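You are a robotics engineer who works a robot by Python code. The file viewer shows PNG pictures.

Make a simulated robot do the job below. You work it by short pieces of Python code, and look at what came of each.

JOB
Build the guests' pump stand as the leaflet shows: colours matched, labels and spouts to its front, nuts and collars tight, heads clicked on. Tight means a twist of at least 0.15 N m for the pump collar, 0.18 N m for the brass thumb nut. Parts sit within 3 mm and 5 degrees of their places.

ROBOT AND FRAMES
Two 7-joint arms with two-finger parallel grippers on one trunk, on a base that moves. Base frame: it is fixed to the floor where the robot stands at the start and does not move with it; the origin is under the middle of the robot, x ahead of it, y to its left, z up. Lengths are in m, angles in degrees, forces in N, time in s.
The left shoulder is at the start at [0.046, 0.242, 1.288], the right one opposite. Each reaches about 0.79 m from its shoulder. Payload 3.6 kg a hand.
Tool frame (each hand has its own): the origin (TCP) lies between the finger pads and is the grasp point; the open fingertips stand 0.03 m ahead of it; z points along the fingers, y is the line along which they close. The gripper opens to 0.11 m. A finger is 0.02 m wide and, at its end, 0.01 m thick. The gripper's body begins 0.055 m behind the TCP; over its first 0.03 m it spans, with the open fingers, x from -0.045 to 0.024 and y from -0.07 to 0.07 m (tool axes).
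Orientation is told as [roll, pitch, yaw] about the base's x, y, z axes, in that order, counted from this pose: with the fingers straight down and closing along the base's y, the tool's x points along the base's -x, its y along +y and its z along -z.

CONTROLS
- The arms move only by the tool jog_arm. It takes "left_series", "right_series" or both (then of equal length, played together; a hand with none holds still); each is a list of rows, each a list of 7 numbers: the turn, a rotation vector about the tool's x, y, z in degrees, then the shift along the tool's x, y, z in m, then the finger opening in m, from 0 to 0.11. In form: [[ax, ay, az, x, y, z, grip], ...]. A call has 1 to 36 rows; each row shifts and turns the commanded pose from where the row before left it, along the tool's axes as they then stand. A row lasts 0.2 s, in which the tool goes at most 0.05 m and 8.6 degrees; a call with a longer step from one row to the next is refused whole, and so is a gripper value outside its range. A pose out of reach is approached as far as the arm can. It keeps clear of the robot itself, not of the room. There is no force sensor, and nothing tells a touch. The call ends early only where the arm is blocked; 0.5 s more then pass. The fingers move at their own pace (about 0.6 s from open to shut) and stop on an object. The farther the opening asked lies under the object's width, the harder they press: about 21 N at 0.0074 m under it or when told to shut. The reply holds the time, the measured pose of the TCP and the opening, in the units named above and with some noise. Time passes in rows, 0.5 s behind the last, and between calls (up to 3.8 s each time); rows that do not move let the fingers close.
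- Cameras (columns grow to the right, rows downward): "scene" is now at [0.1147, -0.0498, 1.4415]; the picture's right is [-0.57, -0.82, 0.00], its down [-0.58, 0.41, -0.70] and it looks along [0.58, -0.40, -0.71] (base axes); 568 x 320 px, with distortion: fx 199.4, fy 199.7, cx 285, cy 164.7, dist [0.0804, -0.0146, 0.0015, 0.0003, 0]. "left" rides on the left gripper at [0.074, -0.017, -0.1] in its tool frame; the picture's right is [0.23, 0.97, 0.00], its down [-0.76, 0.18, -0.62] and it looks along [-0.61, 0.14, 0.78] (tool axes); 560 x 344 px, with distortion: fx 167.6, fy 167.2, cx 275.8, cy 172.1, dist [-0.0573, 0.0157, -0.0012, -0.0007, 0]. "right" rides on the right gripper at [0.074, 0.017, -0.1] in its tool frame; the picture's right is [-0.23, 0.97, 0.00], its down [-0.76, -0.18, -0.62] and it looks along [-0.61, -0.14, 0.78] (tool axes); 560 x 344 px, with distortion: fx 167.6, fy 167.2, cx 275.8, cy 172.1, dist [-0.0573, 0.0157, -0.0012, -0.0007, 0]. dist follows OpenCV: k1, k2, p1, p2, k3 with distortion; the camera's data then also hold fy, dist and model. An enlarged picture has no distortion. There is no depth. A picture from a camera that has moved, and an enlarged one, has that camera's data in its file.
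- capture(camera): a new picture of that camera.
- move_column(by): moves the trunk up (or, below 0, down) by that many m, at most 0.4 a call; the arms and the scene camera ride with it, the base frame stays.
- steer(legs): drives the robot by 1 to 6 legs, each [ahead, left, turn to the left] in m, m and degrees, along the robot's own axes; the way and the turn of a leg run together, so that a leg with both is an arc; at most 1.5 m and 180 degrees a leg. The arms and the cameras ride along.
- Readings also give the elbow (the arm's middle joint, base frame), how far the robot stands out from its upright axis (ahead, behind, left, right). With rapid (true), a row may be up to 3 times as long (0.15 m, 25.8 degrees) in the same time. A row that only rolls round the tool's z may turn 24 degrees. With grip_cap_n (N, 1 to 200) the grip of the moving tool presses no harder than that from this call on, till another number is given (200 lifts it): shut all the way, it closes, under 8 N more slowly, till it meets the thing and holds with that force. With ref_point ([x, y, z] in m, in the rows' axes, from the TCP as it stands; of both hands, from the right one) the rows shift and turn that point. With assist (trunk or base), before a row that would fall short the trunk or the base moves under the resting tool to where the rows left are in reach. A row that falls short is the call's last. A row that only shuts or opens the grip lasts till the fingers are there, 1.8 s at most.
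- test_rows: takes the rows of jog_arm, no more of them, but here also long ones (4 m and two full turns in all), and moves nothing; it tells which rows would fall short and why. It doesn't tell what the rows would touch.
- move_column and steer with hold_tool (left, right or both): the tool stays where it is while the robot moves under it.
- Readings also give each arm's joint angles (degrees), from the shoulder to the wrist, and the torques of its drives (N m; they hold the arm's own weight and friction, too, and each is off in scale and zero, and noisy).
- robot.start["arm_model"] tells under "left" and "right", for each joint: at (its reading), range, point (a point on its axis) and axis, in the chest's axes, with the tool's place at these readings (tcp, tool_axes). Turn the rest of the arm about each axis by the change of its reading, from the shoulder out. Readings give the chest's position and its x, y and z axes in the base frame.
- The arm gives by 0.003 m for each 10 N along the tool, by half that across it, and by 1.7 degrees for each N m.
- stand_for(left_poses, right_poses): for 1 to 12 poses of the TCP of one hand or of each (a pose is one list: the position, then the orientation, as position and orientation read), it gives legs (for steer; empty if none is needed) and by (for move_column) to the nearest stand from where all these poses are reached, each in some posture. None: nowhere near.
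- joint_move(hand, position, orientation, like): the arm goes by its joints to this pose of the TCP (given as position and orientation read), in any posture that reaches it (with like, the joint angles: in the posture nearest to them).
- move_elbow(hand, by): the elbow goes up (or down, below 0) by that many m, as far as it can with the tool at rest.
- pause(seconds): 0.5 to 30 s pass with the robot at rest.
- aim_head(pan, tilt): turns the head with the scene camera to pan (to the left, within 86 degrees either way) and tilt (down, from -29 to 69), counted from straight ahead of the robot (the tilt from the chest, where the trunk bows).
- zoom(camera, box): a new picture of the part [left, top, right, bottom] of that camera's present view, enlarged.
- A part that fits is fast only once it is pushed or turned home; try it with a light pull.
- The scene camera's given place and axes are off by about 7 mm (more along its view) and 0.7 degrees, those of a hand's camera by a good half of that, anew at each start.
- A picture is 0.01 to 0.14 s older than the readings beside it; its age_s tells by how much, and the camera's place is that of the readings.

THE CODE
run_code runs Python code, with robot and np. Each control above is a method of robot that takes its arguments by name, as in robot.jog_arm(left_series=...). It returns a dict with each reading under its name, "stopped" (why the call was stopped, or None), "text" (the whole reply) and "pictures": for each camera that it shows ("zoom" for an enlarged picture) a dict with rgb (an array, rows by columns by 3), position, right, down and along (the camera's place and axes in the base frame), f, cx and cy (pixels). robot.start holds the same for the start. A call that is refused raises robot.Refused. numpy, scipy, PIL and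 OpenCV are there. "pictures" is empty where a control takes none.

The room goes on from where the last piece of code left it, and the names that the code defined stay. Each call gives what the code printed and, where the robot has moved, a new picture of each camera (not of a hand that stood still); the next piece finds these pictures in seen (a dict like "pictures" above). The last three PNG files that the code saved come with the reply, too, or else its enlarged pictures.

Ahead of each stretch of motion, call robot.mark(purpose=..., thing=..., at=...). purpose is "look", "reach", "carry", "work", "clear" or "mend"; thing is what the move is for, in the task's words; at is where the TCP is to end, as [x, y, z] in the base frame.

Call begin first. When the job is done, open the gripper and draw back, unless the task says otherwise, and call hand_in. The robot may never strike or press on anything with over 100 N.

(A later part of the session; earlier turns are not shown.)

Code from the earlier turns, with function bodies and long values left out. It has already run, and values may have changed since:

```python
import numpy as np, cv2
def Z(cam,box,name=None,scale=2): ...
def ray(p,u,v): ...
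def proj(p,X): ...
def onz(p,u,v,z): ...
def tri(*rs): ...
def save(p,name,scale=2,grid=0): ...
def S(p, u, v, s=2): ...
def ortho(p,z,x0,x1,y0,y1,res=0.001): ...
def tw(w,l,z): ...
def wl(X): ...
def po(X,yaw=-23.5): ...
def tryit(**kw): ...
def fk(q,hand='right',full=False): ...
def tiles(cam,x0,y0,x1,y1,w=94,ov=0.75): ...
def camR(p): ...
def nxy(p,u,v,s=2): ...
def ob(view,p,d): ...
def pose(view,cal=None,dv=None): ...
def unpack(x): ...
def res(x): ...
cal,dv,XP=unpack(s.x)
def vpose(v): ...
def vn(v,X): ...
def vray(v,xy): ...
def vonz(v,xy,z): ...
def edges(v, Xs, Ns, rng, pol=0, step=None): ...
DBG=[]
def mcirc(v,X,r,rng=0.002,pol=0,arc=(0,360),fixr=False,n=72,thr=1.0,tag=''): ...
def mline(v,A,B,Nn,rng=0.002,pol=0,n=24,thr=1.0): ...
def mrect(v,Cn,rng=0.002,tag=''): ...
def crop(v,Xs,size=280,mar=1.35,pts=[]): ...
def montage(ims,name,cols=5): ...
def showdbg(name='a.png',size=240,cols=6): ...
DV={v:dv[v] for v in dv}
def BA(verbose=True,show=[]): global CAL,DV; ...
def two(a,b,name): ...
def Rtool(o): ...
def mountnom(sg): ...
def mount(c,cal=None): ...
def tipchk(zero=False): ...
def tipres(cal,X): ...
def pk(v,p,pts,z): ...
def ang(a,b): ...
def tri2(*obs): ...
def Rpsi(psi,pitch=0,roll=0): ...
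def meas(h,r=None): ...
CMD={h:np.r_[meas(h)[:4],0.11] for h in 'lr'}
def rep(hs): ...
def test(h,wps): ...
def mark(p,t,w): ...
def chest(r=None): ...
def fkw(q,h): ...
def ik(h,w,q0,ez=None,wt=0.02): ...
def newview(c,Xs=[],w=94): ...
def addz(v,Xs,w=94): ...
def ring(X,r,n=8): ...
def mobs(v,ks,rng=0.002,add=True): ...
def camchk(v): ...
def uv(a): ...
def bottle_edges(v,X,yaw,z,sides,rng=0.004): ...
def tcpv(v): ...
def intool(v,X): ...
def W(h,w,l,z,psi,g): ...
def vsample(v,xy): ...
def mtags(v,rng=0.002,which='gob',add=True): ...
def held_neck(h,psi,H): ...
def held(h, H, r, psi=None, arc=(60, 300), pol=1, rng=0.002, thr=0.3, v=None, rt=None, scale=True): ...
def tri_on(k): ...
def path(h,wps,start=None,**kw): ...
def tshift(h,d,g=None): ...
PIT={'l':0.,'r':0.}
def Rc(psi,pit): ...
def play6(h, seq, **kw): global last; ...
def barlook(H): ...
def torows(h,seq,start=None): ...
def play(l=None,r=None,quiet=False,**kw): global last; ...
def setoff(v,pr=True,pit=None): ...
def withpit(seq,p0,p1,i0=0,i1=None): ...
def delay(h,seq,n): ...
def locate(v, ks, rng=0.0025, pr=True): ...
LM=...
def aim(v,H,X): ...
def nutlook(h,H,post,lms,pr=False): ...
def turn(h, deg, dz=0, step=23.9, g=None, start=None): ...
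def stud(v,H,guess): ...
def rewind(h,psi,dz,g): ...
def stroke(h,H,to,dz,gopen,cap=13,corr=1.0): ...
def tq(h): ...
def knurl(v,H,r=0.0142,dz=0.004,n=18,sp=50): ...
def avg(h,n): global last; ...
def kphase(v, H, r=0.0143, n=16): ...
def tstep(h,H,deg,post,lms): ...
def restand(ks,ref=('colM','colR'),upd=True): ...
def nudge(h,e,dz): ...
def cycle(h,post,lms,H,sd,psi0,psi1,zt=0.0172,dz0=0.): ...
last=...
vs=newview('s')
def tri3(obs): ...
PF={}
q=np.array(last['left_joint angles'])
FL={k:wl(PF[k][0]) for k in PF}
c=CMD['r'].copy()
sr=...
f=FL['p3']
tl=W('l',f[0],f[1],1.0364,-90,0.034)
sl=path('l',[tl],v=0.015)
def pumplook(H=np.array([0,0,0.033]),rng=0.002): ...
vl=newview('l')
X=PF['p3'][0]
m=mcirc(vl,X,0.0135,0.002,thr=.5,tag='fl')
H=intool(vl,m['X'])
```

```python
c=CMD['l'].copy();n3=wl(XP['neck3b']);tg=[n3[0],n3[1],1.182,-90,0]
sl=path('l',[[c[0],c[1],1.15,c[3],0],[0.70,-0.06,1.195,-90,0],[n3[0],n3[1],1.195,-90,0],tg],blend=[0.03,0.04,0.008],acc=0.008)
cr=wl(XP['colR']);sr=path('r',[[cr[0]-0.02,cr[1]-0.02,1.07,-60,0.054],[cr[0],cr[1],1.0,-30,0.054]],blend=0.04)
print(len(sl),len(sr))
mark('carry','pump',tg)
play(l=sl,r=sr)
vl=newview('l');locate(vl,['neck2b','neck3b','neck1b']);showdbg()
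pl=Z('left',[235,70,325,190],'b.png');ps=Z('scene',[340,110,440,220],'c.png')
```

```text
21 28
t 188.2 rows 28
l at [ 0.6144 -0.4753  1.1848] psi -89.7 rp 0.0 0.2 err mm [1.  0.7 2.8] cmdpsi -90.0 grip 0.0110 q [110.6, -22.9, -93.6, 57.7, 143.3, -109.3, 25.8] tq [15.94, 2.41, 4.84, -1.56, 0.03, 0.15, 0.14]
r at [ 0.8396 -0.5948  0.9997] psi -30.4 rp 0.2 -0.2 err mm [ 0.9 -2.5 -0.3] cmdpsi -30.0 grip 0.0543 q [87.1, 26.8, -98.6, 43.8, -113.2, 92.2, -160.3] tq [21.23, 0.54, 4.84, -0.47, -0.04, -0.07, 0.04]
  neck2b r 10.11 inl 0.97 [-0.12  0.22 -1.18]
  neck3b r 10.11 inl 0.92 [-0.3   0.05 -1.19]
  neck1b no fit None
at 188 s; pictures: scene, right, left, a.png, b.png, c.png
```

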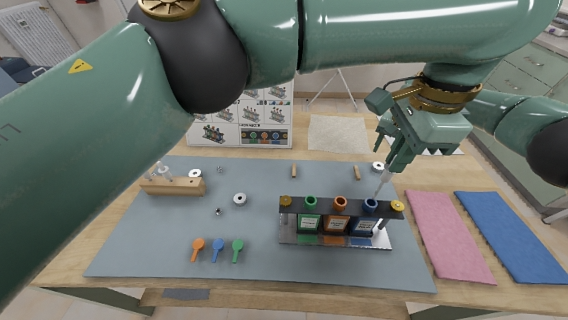

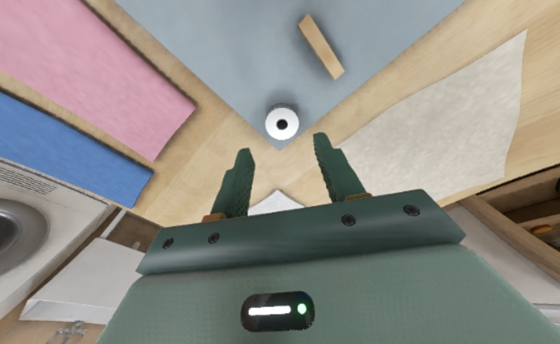

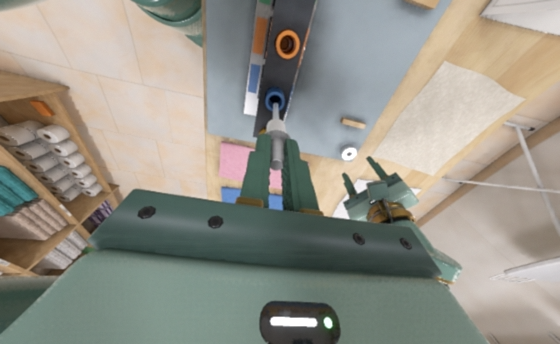

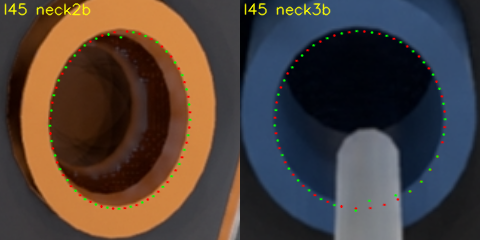

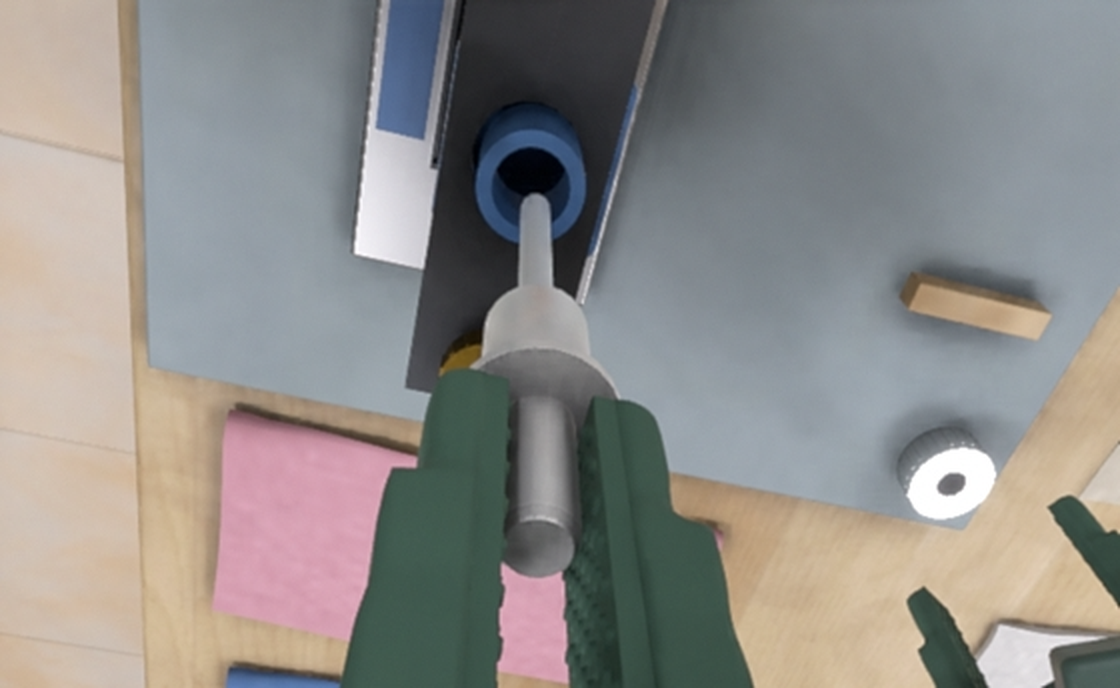

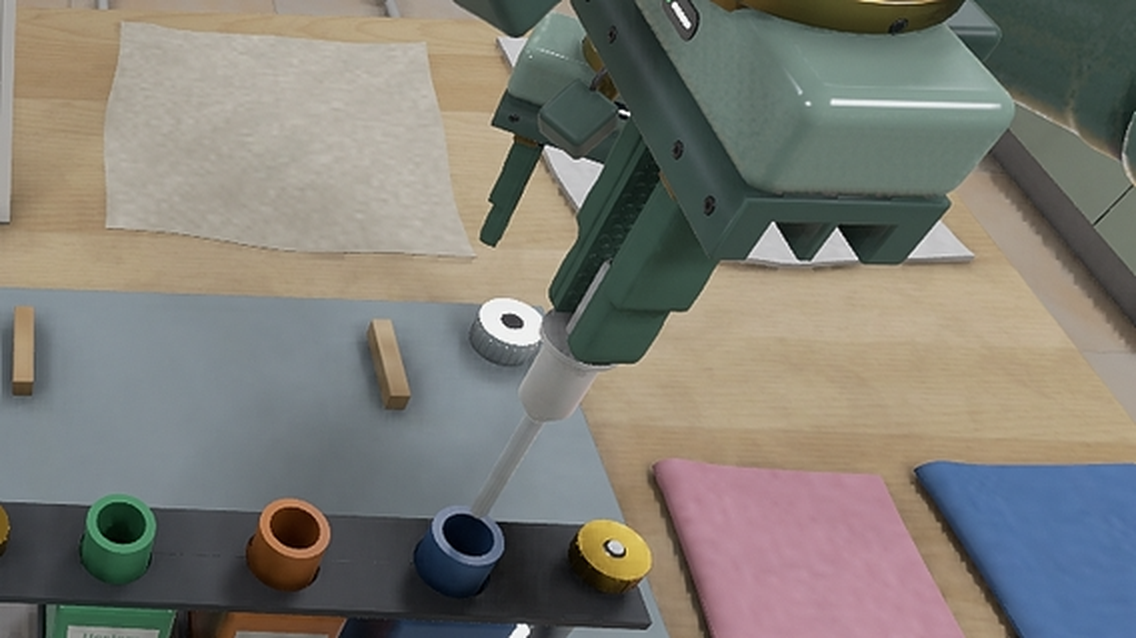

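```python
def midline(v,A,B,r,rng=0.002,n=14,tag='ax'):
    t,_=vpose(v);A=np.array(A);B=np.array(B);addz(v,[A,B,(A+B)/2]);u=(B-A)/np.linalg.norm(B-A);nn=np.cross((A+B)/2-t,u);nn/=np.linalg.norm(nn)
    Ls=[mline(v,A+s*r*nn,B+s*r*nn,s*nn,rng,n=n,thr=.4) for s in (1,-1)]
    if any(L is None for L in Ls):return None
    DBG.append((v,np.vstack([L['Xs'] for L in Ls]),np.vstack([L['Q'] for L in Ls]),tag))
    a=(Ls[0]['A']+Ls[1]['A'])/2;b=(Ls[0]['B']+Ls[1]['B'])/2
    return dict(n=nn,a=a,b=b,r=((Ls[0]['A']-Ls[1]['A'])@nn+(Ls[0]['B']-Ls[1]['B'])@nn)/4,inl=min(L['inl'] for L in Ls))
def axis2(ms,z):
    M=[];y=[]
    for m in ms:
        X=m['a']+(m['b']-m['a'])*(z-m['a'][2])/(m['b'][2]-m['a'][2]);M.append(m['n'][:2]);y.append(m['n'][:2]@X[:2])
    return np.r_[np.linalg.lstsq(np.array(M),np.array(y),rcond=None)[0],z]
def sceneview(ks=('neck1b','neck2b','colM')):
    v=newview('s');DV[v]=DV['s11'].copy();b=[]
    for k in ks:
        addz(v,ring(XP[k],LM[k][0]+.003));m=mcirc(v,XP[k],LM[k][0],0.0015,LM[k][1])
        if m:DBG.pop()
        if m and m['inl']>.8:b.append(XP[k]-m['X'])
    if b:DV[v][3:]+=np.mean(b,0)
    return v
def pumpaxis(vl,vs,seg,r,rng=0.0025):
    p,Rt=tcpv(vl);A,B=[p+Rt@np.array([0,0,s]) for s in seg];ms=[midline(v,A,B,r,rng) for v in (vl,vs)]
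    if any(m is None for m in ms):print('no axis');return None
    a,b=axis2(ms,A[2]),axis2(ms,B[2]);print('r',[round(m['r']*1000,2) for m in ms],'inl',[round(m['inl'],2) for m in ms],'in tool',(intool(vl,a)*1000).round(2),(intool(vl,b)*1000).round(2));return intool(vl,a),intool(vl,b)
vs=sceneview();print(tri3([(vl,nxy(pl,535,207)),(vs,nxy(ps,478,512))]),intool(vl,tri3([(vl,nxy(pl,535,207)),(vs,nxy(ps,478,512))])[0]))
tube=pumpaxis(vl,vs,(0.10,0.13),0.003);body=pumpaxis(vl,vs,(0.052,0.068),0.009);showdbg()
e=aim(vl,tube[1],XP['neck3b'])
```

```text
(array([ 0.3739, -0.681 ,  1.0458]), [8.182703312390481e-05, 8.182703312401528e-05]) [ 0.0002 -0.0001  0.1383]
r [np.float64(3.48), np.float64(2.96)] inl [np.float64(1.0), np.float64(0.86)] in tool [ -0.13  -0.02 100.  ] [ -0.33   0.03 130.  ]
r [np.float64(9.51), np.float64(9.51)] inl [np.float64(0.79), np.float64(1.0)] in tool [-0.32 -0.01 52.  ] [-0.21 -0.04 68.  ]
target - part mm [ -1.19  -0.1  -23.54]
at 188 s; pictures: a.png
```

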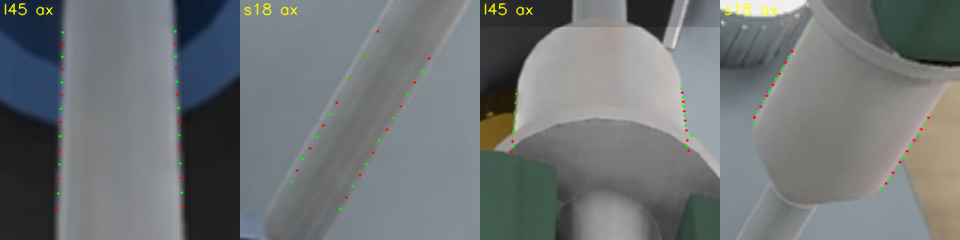

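```python
def pump_in(k,lms,v,PB=np.array([-0.0002,0,0.072])):
    e=aim(v,PB,XP[k]);a=CMD['l']+[e[0],e[1],e[2]+0.008,0,0]
    mark('carry','pump',a+[0,0,-0.043,0,0])
    play(l=path('l',[CMD['l']+[e[0],e[1],-0.012,0,0],a],v=0.022,vend=0.006,blend=.004))
    for i in range(2):
        v=newview('l');n=locate(v,lms,pr=False);e=aim(v,PB,XP[k])
        if np.hypot(*e[:2])<0.0009 or i==1:break
        nudge('l',e*.7,-0.002)
    if n==0 or np.hypot(*e[:2])>0.0015:print('not centred');return v,False
    c=CMD['l']+[e[0]*.6,e[1]*.6,0,0,0];tot=e[2]-(0.072-0.0372)
    play(l=[c+[0,0,tot*f,0,0] for f in (.08,.18,.3,.5,.72,.9,1)])
    v=newview('l');locate(v,lms,pr=False);p,Rt=tcpv(v);print('tcp over neck %.1f'%((p-XP[k])[2]*1000),'off',(wl(p-XP[k])[:2]*1000).round(2));return v,True
vl,ok=pump_in('neck3b',['neck2b'],vl);showdbg();Z('left',[235,70,325,190],'b.png');Z('scene',[345,170,415,220],'c.png')
```

```text
target - part mm [ -1.12  -0.1  -81.54]
t 189.6 rows 5
l at [ 0.6125 -0.4758  1.109 ] psi -89.7 rp 0.0 0.2 err mm [0.2 0.3 0.5] cmdpsi -90.0 grip 0.0110 q [101.8, -22.3, -97.9, 61.5, 132.9, -101.4, 24.6] tq [16.8, 1.16, 5.39, -1.13, 0.19, 0.12, 0.17]
target - part mm [ 0.16 -1.46 -5.91]
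target - part mm [ 0.57  0.15 -4.73]
t 192.2 rows 7
l at [ 0.613  -0.4761  1.0675] psi -89.7 rp 0.0 0.2 err mm [0.2 1.  0.6] cmdpsi -90.0 grip 0.0110 q [96.8, -23.0, -100.3, 60.6, 127.7, -97.8, 23.0] tq [16.75, -0.2, 5.25, -0.52, -0.07, 0.24, 0.2]
tcp over neck 37.1 off [-0.07  0.07]
at 192 s; pictures: scene, left, a.png, b.png, c.png
```

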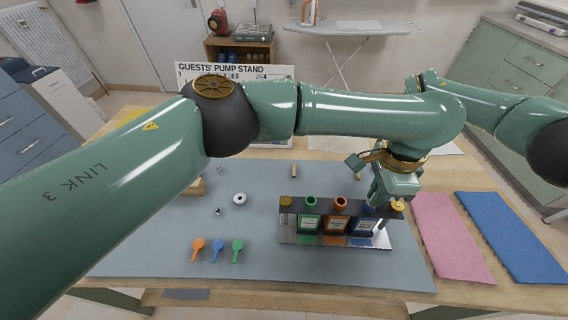

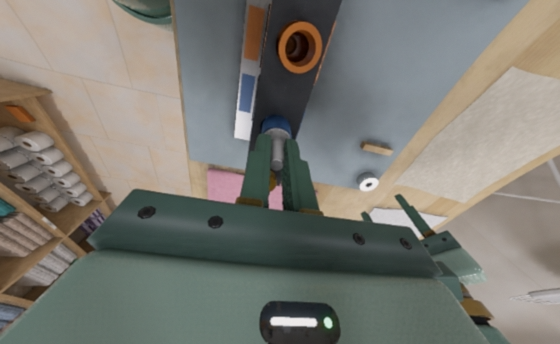

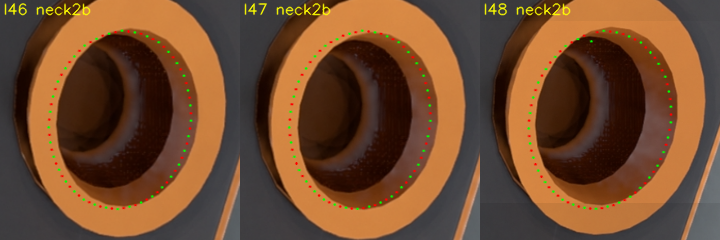

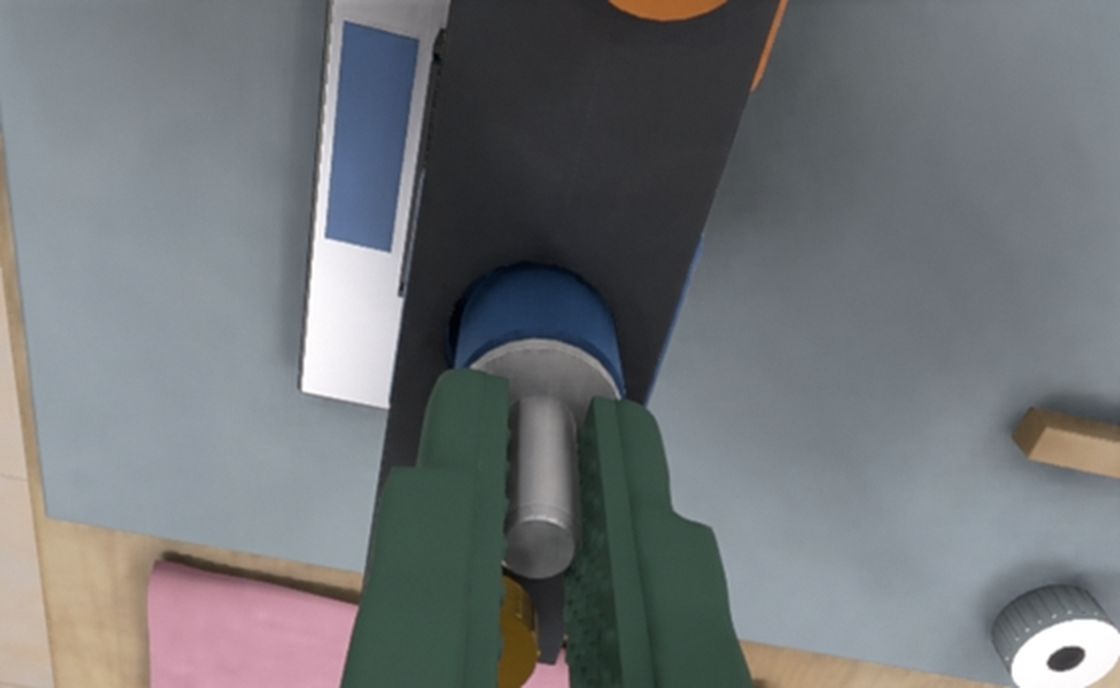

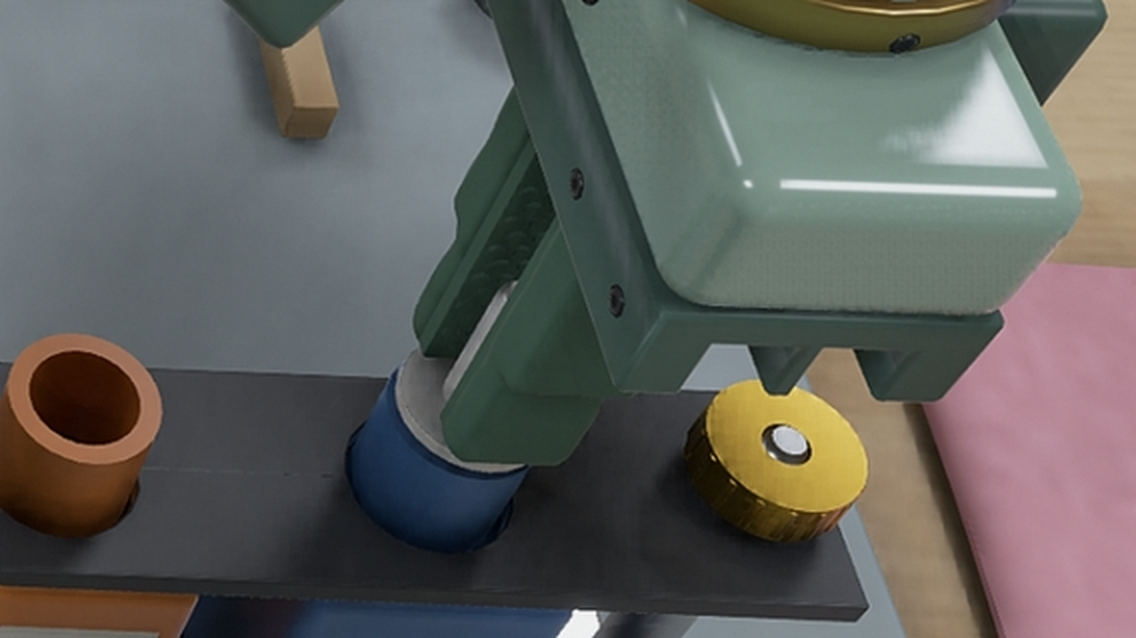

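```python
def fetch_pump(k,neck):
    c=CMD['l'].copy();c[4]=0.03;f=FL[k];hv=[f[0]+0.001,f[1]-0.001,1.072,-90,0.034]
    mark('reach','pump',[f[0],f[1],1.0364])
    play(l=np.vstack([[c],path('l',[[c[0],c[1],1.115,c[3],0.03],[f[0],f[1],1.115,-90,0.034],hv],blend=[0.025,0.03],start=c)]))
    v=newview('l');X=PF[k][0];addz(v,ring(X,.016));m=mcirc(v,X,0.0135,0.003,thr=.5,tag='fl')
    if m is None or m['inl']<.55:print('pump not there');return None
    p,Rt=tcpv(v);e=wl(m['X']-p)+[0,0,0.033];print('to go',e*1000)
    a=CMD['l']+[e[0],e[1],e[2],0,0]
    play(l=path('l',[a],v=0.018),quiet=True)
    v=newview('l');addz(v,ring(X,.016));m=mcirc(v,X,0.0135,0.003,thr=.5,tag='fl');H=intool(v,m['X']);print(H*1000,m['r'],m['inl'])
    if np.abs(H[:2]).max()>0.003:return None
    a=tshift('l',[H[0]*.6,H[1]*.7,0],0.02);b=a.copy();b[4]=0
    play(l=[a,b])
    if not 0.009<last['left_gripper_width']<0.013:return None
    c=CMD['l'].copy();n=wl(XP[neck]);tg=[n[0],n[1],1.18,-90,0]
    mark('carry','pump',tg)
    play(l=path('l',[[c[0],c[1],1.15,c[3],0],[0.70,c[1]-0.07,1.195,-90,0],[n[0],n[1],1.195,-90,0],tg],blend=[0.03,0.04,0.008],acc=0.008))
    return newview('l')
vl=fetch_pump('p2','neck2b')
if vl:
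    locate(vl,['neck1b','neck2b']);vs=sceneview(('neck1b','colM'))
    tube=pumpaxis(vl,vs,(0.10,0.13),0.0035);body=pumpaxis(vl,vs,(0.054,0.068),0.0095);e=aim(vl,tube[1],XP['neck2b'])
showdbg();Z('scene',[300,110,420,220],'c.png')
```

```text
t 196.8 rows 20
l at [0.7123 0.0722 1.0732] psi -89.8 rp -0.1 0.2 err mm [-2.8  0.7  1.2] cmdpsi -90.0 grip 0.0341 q [93.7, 59.8, -94.3, 93.0, 121.8, -103.3, -24.0] tq [16.4, -0.22, 6.45, 0.39, -0.04, 0.21, 0.17]
to go [  1.5444  -0.5609 -36.9612]
[-0.2696  0.3047 33.135 ] 0.013559457054419417 0.6944444444444444
t 198.8 rows 2
l at [0.7143 0.0717 1.0368] psi -89.8 rp -0.1 0.2 err mm [-2.6  0.8  1.8] cmdpsi -90.0 grip 0.0108 q [88.8, 58.9, -94.2, 91.6, 116.9, -98.0, -26.6] tq [16.41, -0.08, 6.08, 0.16, -0.06, 0.17, 0.18]
t 203.4 rows 21
l at [ 0.6135 -0.4063  1.1816] psi -89.8 rp -0.1 0.2 err mm [-0.2  0.3  1.6] cmdpsi -90.0 grip 0.0108 q [114.2, -8.2, -97.1, 78.9, 143.3, -102.0, 27.0] tq [16.42, 2.17, 5.85, -1.71, 0.08, 0.09, 0.19]
  neck1b r 10.09 inl 1.00 [-0.23  0.59 -0.81]
  neck2b r 10.06 inl 0.89 [-0.14  0.55 -0.11]
r [np.float64(3.48), np.float64(3.56)] inl [np.float64(1.0), np.float64(1.0)] in tool [  0.08  -0.02 100.  ] [ -0.09  -0.02 130.  ]
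r [np.float64(9.59), np.float64(9.5)] inl [np.float64(0.79), np.float64(1.0)] in tool [ 0.25 -0.03 54.  ] [ 0.18 -0.02 68.  ]
target - part mm [  0.54  -0.96 -20.49]
at 203 s; pictures: scene, left, a.png, c.png
```

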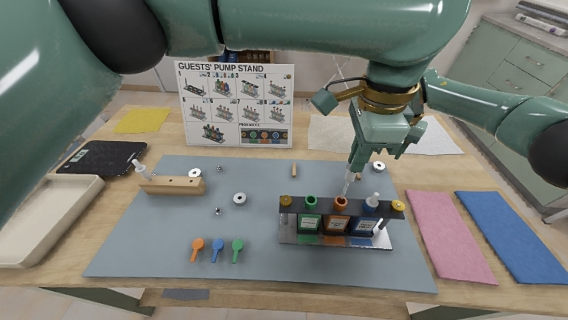

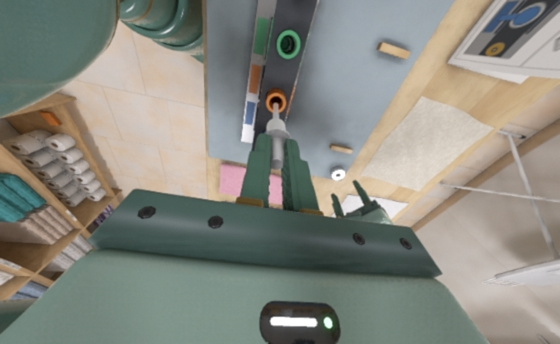

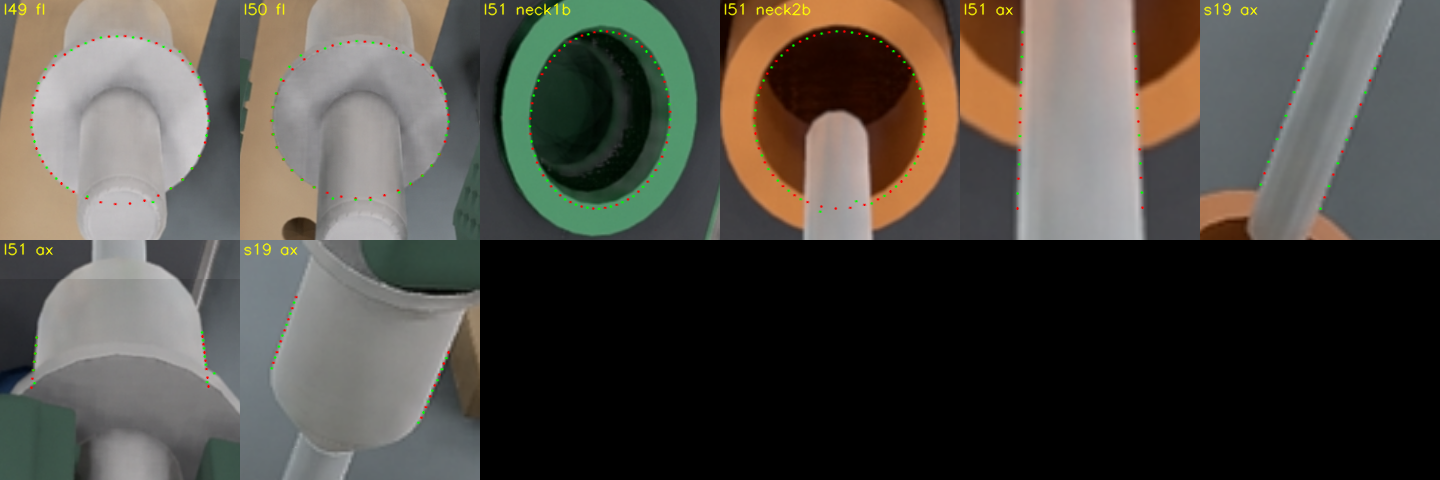

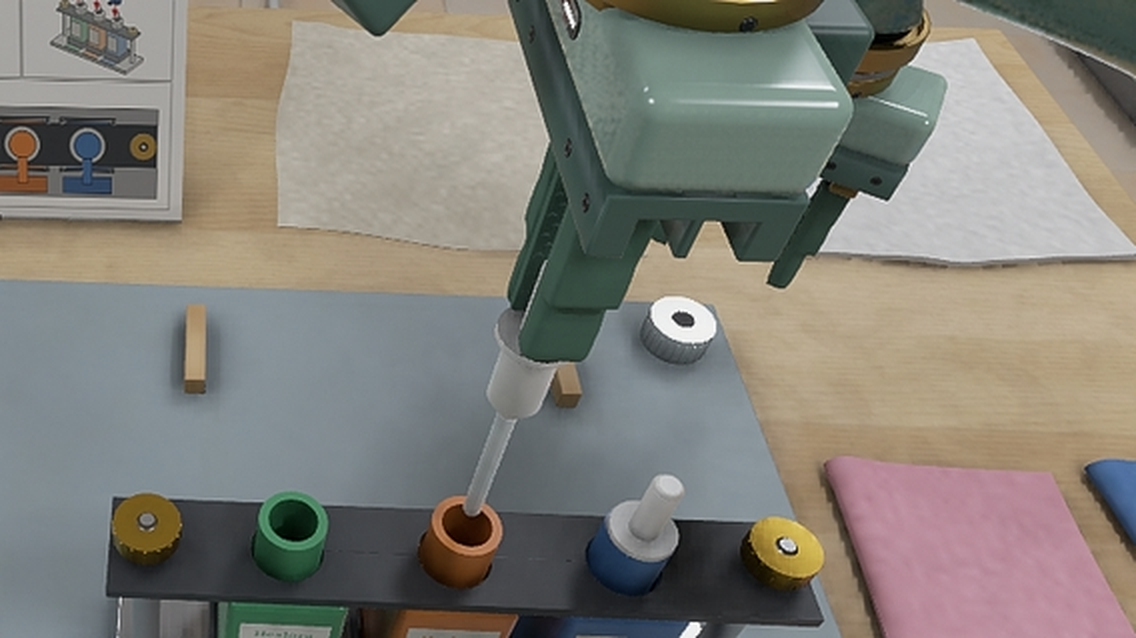

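```python
vl,ok=pump_in('neck2b',['neck1b'],vl,np.array([0.0002,0,0.072]))
if ok:
    vl=fetch_pump('p1','neck1b')
    if vl:
        locate(vl,['neck1b']);X=XP['postL']-[0,0,0.0022];addz(vl,ring(X,.016));m=mcirc(vl,X,0.01395,0.002,tag='nutL');t,_=vpose(vl)
        XP['nutL2']=t+(m['X']-t)*0.01395/m['r'];LM['nutL2']=(0.01395,0);print('nutL',wl(XP['nutL2']),m['inl'])
        vs=sceneview(('neck1b','colM'))
        tube=pumpaxis(vl,vs,(0.10,0.13),0.0035);body=pumpaxis(vl,vs,(0.054,0.068),0.0095);e=aim(vl,tube[1],XP['neck1b'])
showdbg();Z('scene',[270,110,400,220],'c.png')
```

```text
target - part mm [  0.34  -1.07 -78.49]
t 204.9 rows 5
l at [ 0.6135 -0.4073  1.1109] psi -89.8 rp -0.1 0.2 err mm [-0.6  0.4  1.4] cmdpsi -90.0 grip 0.0108 q [106.3, -8.7, -100.9, 80.8, 133.0, -95.5, 26.4] tq [16.63, 0.87, 5.69, -1.91, 0.02, 0.17, 0.15]
target - part mm [ 0.03 -0.3  -8.14]
t 206.6 rows 7
l at [ 0.6127 -0.4074  1.0684] psi -89.8 rp -0.1 0.3 err mm [-1.4  0.4  1.8] cmdpsi -90.0 grip 0.0108 q [101.3, -9.3, -103.4, 80.5, 127.1, -92.0, 25.7] tq [16.96, 0.3, 5.98, -0.6, -0.04, 0.22, 0.18]
tcp over neck 36.7 off [ 0.07 -0.46]
t 211.3 rows 20
l at [0.713  0.1317 1.0728] psi -89.8 rp -0.1 0.2 err mm [-2.2  0.2  0.8] cmdpsi -90.0 grip 0.0339 q [98.4, 64.0, -100.0, 87.4, 123.4, -101.1, -35.1] tq [16.06, -1.56, 6.72, 0.19, -0.03, 0.22, 0.2]
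to go [  0.9374  -0.4242 -36.8813]
[-0.4869  0.0826 33.3218] 0.013579532454586719 0.6944444444444444
t 213.3 rows 2
l at [0.7139 0.132  1.0363] psi -89.8 rp -0.1 0.2 err mm [-2.4  1.2  1.2] cmdpsi -90.0 grip 0.0107 q [93.5, 63.1, -99.9, 86.2, 119.1, -95.3, -37.7] tq [15.9, -1.82, 6.05, 0.12, 0.03, 0.09, 0.13]
t 217.7 rows 20
l at [ 0.6132 -0.3367  1.1818] psi -89.8 rp 0.0 0.2 err mm [ 0.4 -0.4  1.8] cmdpsi -90.0 grip 0.0107 q [117.4, 4.5, -100.0, 93.7, 142.6, -97.4, 25.5] tq [16.74, 1.95, 5.92, -1.95, 0.05, 0.17, 0.21]
  neck1b r 10.05 inl 0.90 [ 1.16 -0.53  0.32]
nutL [ 0.6132 -0.2767  1.0253] 0.875
r [np.float64(3.51), np.float64(3.33)] inl [np.float64(1.0), np.float64(0.93)] in tool [  0.43   0.07 100.  ] [  0.37   0.07 130.  ]
r [np.float64(9.69), np.float64(9.52)] inl [np.float64(0.71), np.float64(1.0)] in tool [ 0.9  -0.06 54.  ] [ 0.84 -0.   68.  ]
target - part mm [ -0.67  -0.98 -21.01]
at 218 s; pictures: scene, left, a.png, c.png
```

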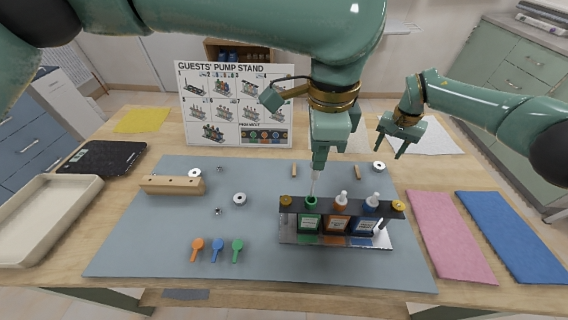

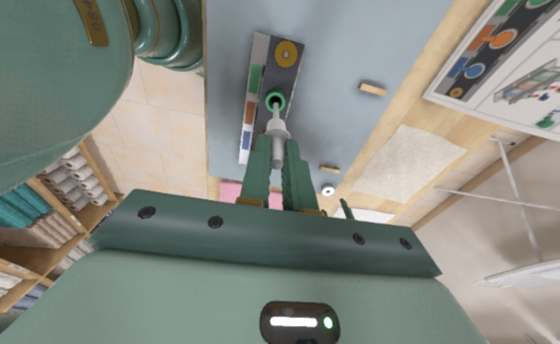

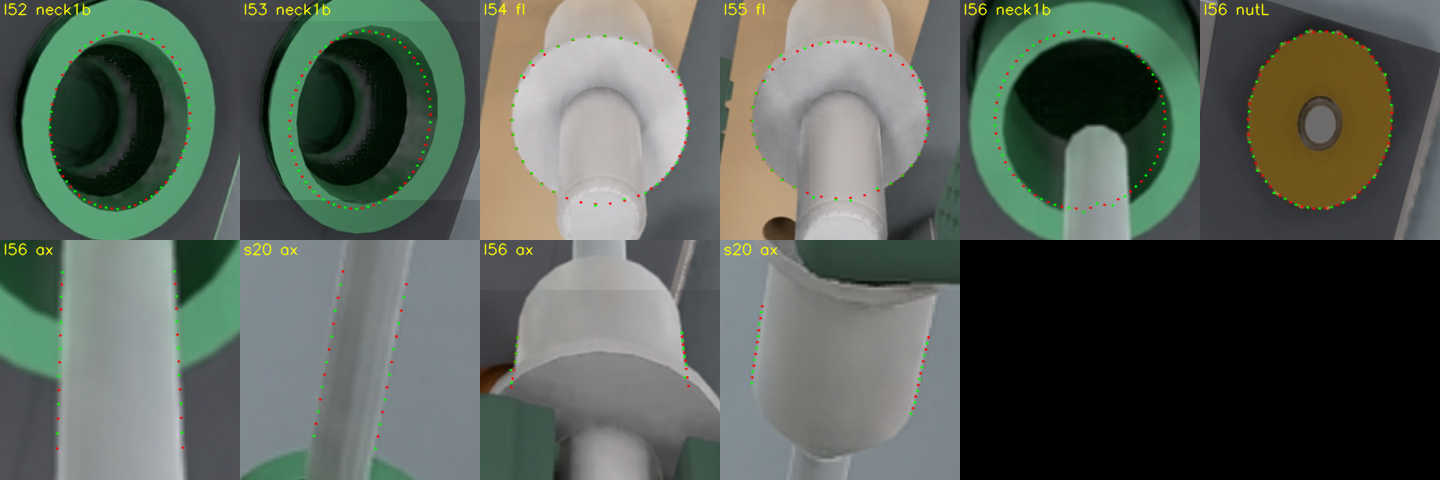

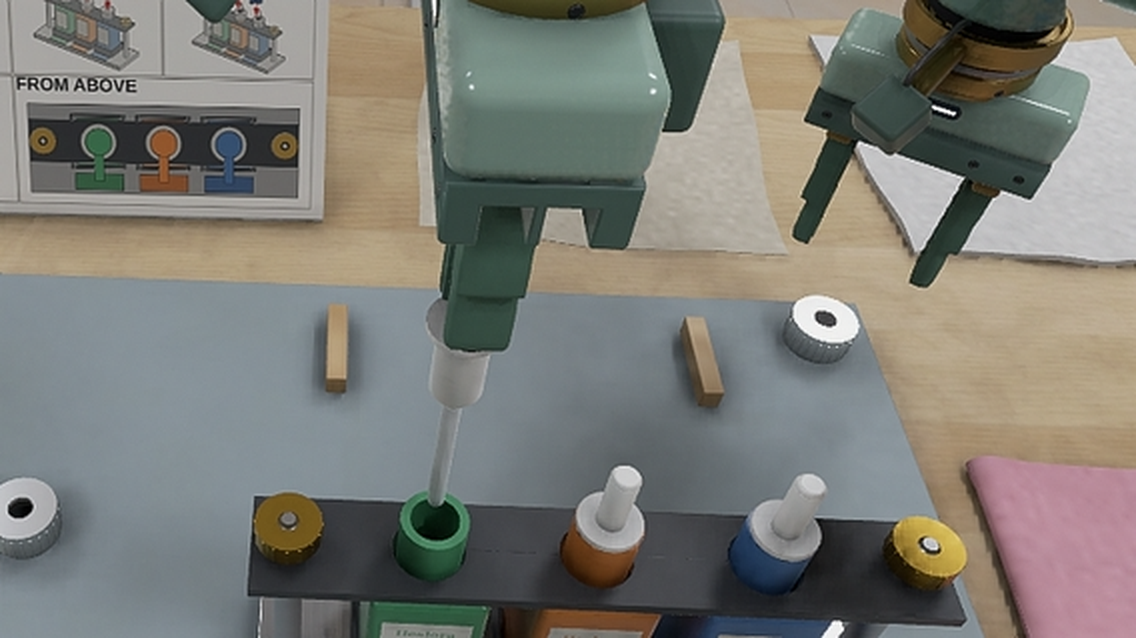

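```python
import inspect
print(CMD, PIT)
print({k:np.round(wl(v),4) for k,v in XP.items()})
print(LM)
```

```text
{'l': array([  0.6128,  -0.3363,   1.18  , -90.    ,   0.    ]), 'r': array([  0.8388,  -0.5923,   1.    , -30.    ,   0.054 ])} {'l': 0.0, 'r': 0.0}
{'bBL': array([ 0.5794, -0.4506,  0.9084]), 'bBR': array([ 0.5795, -0.5029,  0.9083]), 'bFL': array([ 0.5611, -0.4508,  0.9083]), 'bFR': array([ 0.561 , -0.5029,  0.9083]), 'barL': array([ 0.8167, -0.2812,  0.9155]), 'barR': array([ 0.8164, -0.5412,  0.9154]), 'blkBRt': array([ 0.7309, -0.0126,  0.9505]), 'blkFLb': array([0.696 , 0.1563, 0.8975]), 'blkFLt': array([0.6961, 0.1566, 0.951 ]), 'blkFRb': array([ 0.696 , -0.0117,  0.896 ]), 'blkFRt': array([ 0.6965, -0.0121,  0.9495]), 'colL': array([0.775 , 0.0356, 0.9159]), 'colM': array([ 0.6834, -0.1339,  0.9158]), 'colR': array([ 0.8388, -0.5923,  0.916 ]), 'gBL': array([ 0.5795, -0.3109,  0.9085]), 'gBR': array([ 0.5795, -0.3629,  0.9084]), 'gFL': array([ 0.5614, -0.3109,  0.9082]), 'gFR': array([ 0.5614, -0.3628,  0.9082]), 'hb': array([ 0.5434, -0.1077,  0.9184]), 'hg': array([ 0.5436, -0.1572,  0.9184]), 'ho': array([ 0.5437, -0.0579,  0.9184]), 'neckB': array([ 0.7571, -0.2094,  1.0186]), 'neckG': array([0.5635, 0.0044, 1.0187]), 'neckO': array([ 0.7058, -0.4802,  1.0188]), 'nutL': array([0.8013, 0.0901, 0.9119]), 'nutR': array([ 0.5937, -0.5807,  0.9119]), 'oBL': array([ 0.5797, -0.3806,  0.9083]), 'oBR': array([ 0.5796, -0.433 ,  0.9083]), 'oFL': array([ 0.561 , -0.3808,  0.9083]), 'oFR': array([ 0.561 , -0.4329,  0.9083]), 'p1': array([0.714 , 0.1326, 1.0331]), 'p2': array([0.7146, 0.0726, 1.033 ]), 'p3': array([0.7143, 0.0123, 1.0337]), 'postL': array([ 0.6136, -0.2771,  1.0259]), 'postR': array([ 0.6131, -0.5366,  1.026 ]), 'neckG0': array([0.5608, 0.0482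, 1.0187]), 'neck1': array([ 0.6129, -0.3368,  1.0307]), 'hole7': array([ 0.8167, -0.3412,  0.9154]), 'hole0': array([ 0.8166, -0.4112,  0.9154]), 'hole-7': array([ 0.8165, -0.4813,  0.9155]), 'neck2': array([ 0.6139, -0.407 ,  1.0307]), 'neck3': array([ 0.6143, -0.4767,  1.031 ]), 'neck1b': array([ 0.6128, -0.3363,  1.0306]), 'neck2b': array([ 0.6137, -0.4066,  1.0306]), 'neck3b': array([ 0.6134, -0.4761,  1.0306]), 'nutL2': array([ 0.6132, -0.2767,  1.0253])}
{'neck1b': (0.01006, 1), 'neck2b': (0.01006, 1), 'neck3b': (0.01006, 1), 'colM': (0.01897, 0), 'colR': (0.01897, 0), 'colL': (0.01897, 0), 'postR': (0.00303, 0), 'nutL2': (0.01395, 0)}
at 218 s; pictures: none, as the robot has not moved
```

```python
print(vl, wl(vpose(vl)[0]))
t,_=vpose(vl);X=XP['nutL2'];
for z in (1.0237,1.0245,1.0253): print(wl(t+(X-t)*(z-t[2])/(X[2]-t[2])))
print(DV[vl]); e=aim(vl,np.array([0.0007,0,0.072]),XP['neck1b'])
Z('left',[130,60,430,300],'b.png')
```

```text
l56 [ 0.597  -0.266   1.2777]
[ 0.6133 -0.2768  1.0237]
[ 0.6132 -0.2767  1.0245]
[ 0.6132 -0.2767  1.0253]
[ 0.      0.      0.      0.0008 -0.0009  0.0003]
target - part mm [ -0.64  -1.09 -79.01]
at 218 s; pictures: b.png
```

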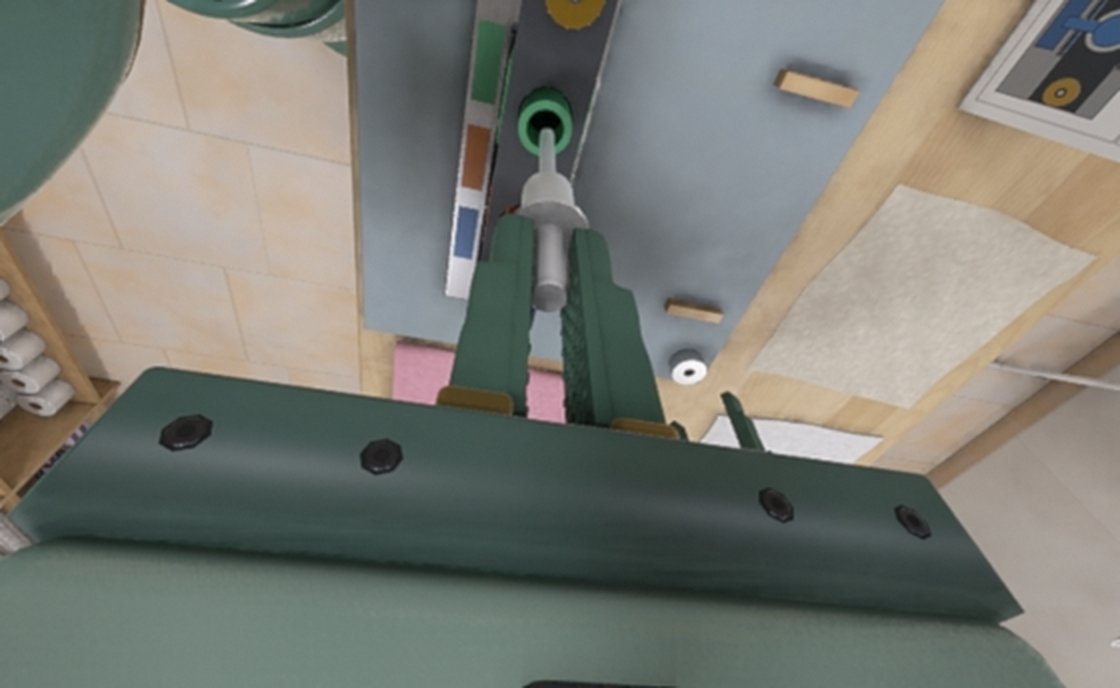

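```python
XP['nutL2']=t+(X-t)*(1.0237-t[2])/(X[2]-t[2]);DBG.clear()
vl,ok=pump_in('neck1b',['nutL2'],vl,np.array([0.0007,0,0.072]));print(ok);showdbg()
Z('scene',[200,90,380,210],'b.png')
```

```text
target - part mm [ -0.64  -1.09 -79.01]
t 219.1 rows 5
l at [ 0.6112 -0.3381  1.111 ] psi -89.8 rp -0.1 0.2 err mm [-0.9 -0.7  2. ] cmdpsi -90.0 grip 0.0107 q [109.4, 3.7, -103.8, 95.9, 131.3, -90.9, 26.0] tq [17.4, 0.22, 5.99, -1.15, 0.04, 0.09, 0.18]
target - part mm [ 0.32  0.23 -6.85]
t 220.8 rows 7
l at [ 0.6115 -0.339   1.0694] psi -89.8 rp 0.0 0.2 err mm [-0.9 -1.8  2.1] cmdpsi -90.0 grip 0.0107 q [104.7, 3.0, -106.2, 95.8, 124.9, -87.7, 26.1] tq [16.47, 0.23, 6.2, -0.5, 0.33, 0.38, 0.09]
tcp over neck 37.3 off [-0.83 -1.35]
True
at 221 s; pictures: scene, left, a.png, b.png
```

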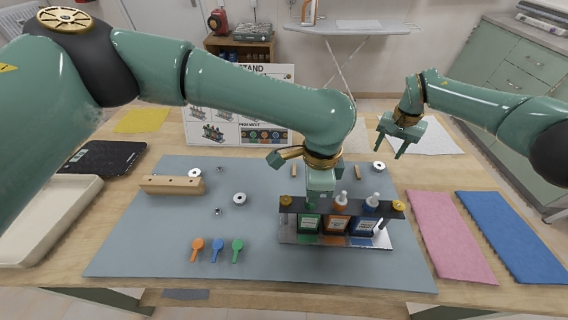

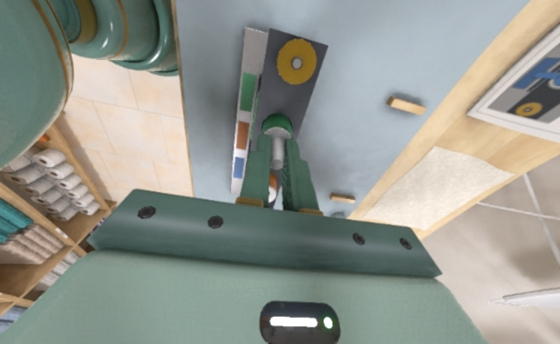

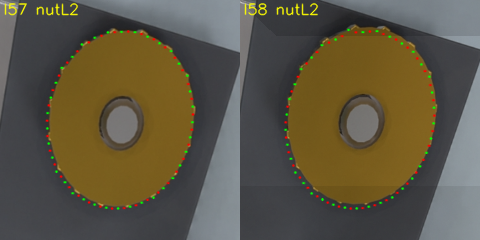

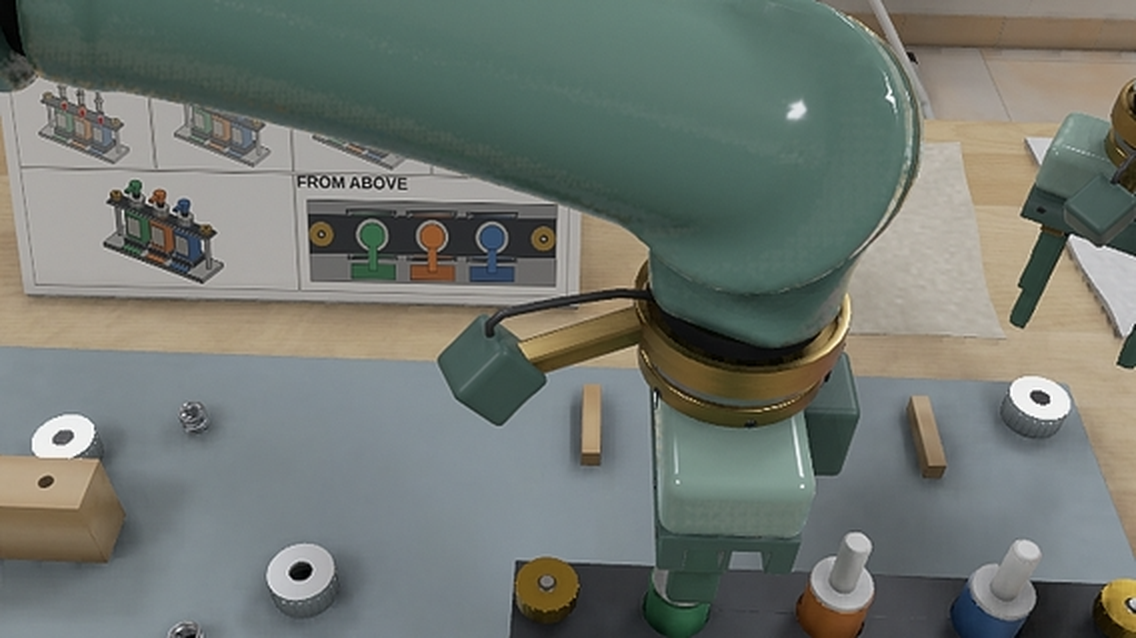

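```python
DBG.clear()
Z('left',[215,80,345,200],'b.png')
vr=newview('r');X=XP['colR'];addz(vr,ring(X,.024));m=mcirc(vr,X,0.01897,0.004,0,thr=.5,tag='colR');print(wl(m['X']),m['r'],m['inl'])
m2=mcirc(vr,m['X'],0.0066,0.002,0,thr=.5,tag='hole');print(wl(m2['X']),m2['r'],m2['inl'])
setoff(vr);p,Rt=tcpv(vr);print(wl(m['X']-p)*1000);showdbg()
```

```text
[ 0.8382 -0.5932  0.916 ] 0.019033052908773173 1.0
[ 0.8382 -0.5932  0.916 ] 0.006687829085730091 1.0
r53 true-cmd mm [-0.97 -1.85  0.72] deg [ 0.06 -0.19 -0.42]
[  0.4527   0.908  -84.7626]
at 221 s; pictures: b.png, a.png
```

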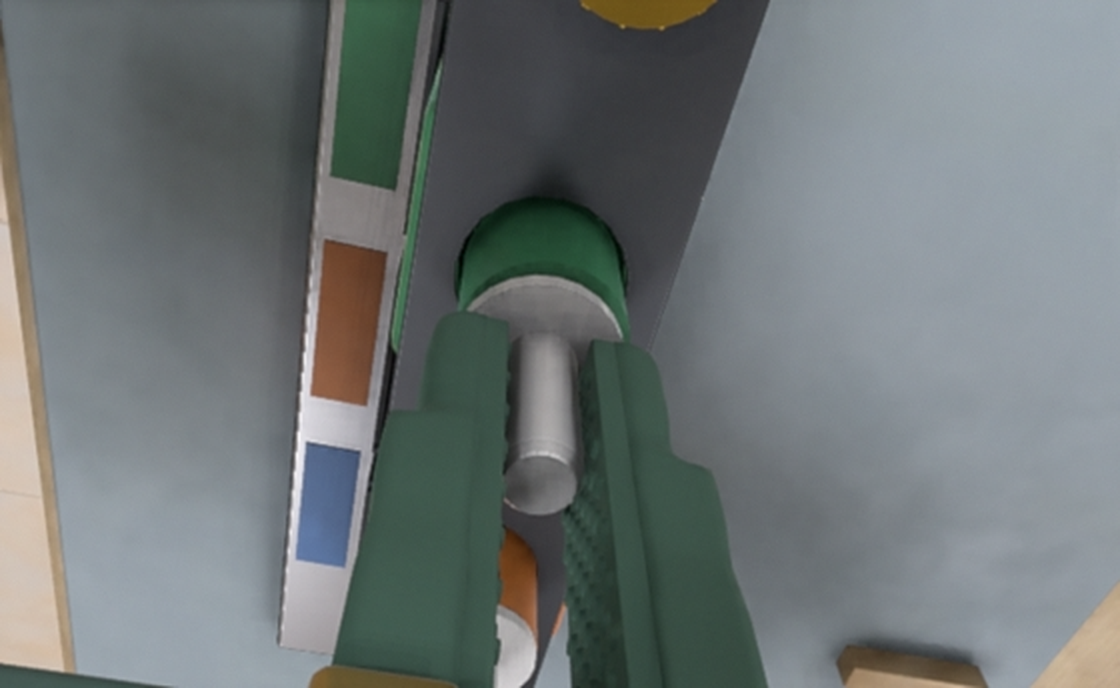

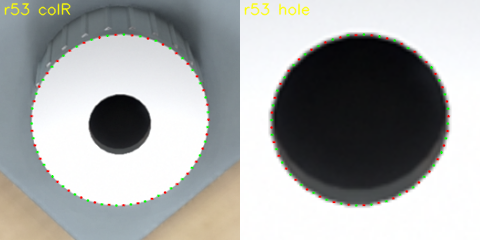

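```python
DBG.clear()
c=CMD['l'].copy();c[4]=0.03
mark('clear','pump',[c[0],c[1],1.115])
cm=wl(XP['colM']);hv=[cm[0],cm[1],0.99,0,0.054]
sl=np.vstack([[c],path('l',[[c[0],c[1],1.125,-90,0.03],[cm[0],cm[1],1.09,-10,0.054],hv],blend=[0.02,0.05],start=c)])
e=wl(m['X']-p);a=CMD['r']+[e[0],e[1],e[2]+0.0125,0,0]
play(l=sl[:4],quiet=True) if False else None
mark('reach','grey collar',a)
sr=path('r',[a],v=0.02,vend=0.008)
play(l=sl,r=delay('r',sr,max(0,len(sl)-len(sr))))
vr,Hr=held('r',np.array([0,0,0.0128]),0.01897,arc=(0,360),pol=0,rng=0.003,thr=1);showdbg()
Z('scene',[280,170,420,250],'b.png')
```

```text
t 225.1 rows 17
l at [ 0.6826 -0.1328  0.9922] psi 0.3 rp 0.0 0.2 err mm [-0.8  1.   2.2] cmdpsi 0.0 grip 0.0540 q [105.6, 28.9, -126.1, 99.6, 115.0, -68.8, 85.0] tq [18.28, -0.23, 5.6, -0.1, 0.09, 0.2, 0.12]
r at [ 0.8383 -0.5923  0.9272] psi -30.4 rp 0.2 -0.2 err mm [-0.9 -0.9 -0.5] cmdpsi -30.0 grip 0.0543 q [78.5, 20.0, -95.2, 29.9, -113.0, 85.4, -164.4] tq [21.59, 0.73, 2.99, -1.02, -0.07, -0.07, 0.02]
in tool mm [-0.44  0.21 12.74] r 18.97 inl 1.00 at [ 0.838  -0.5929  0.9154]
at 225 s; pictures: scene, right, left, a.png, b.png
```

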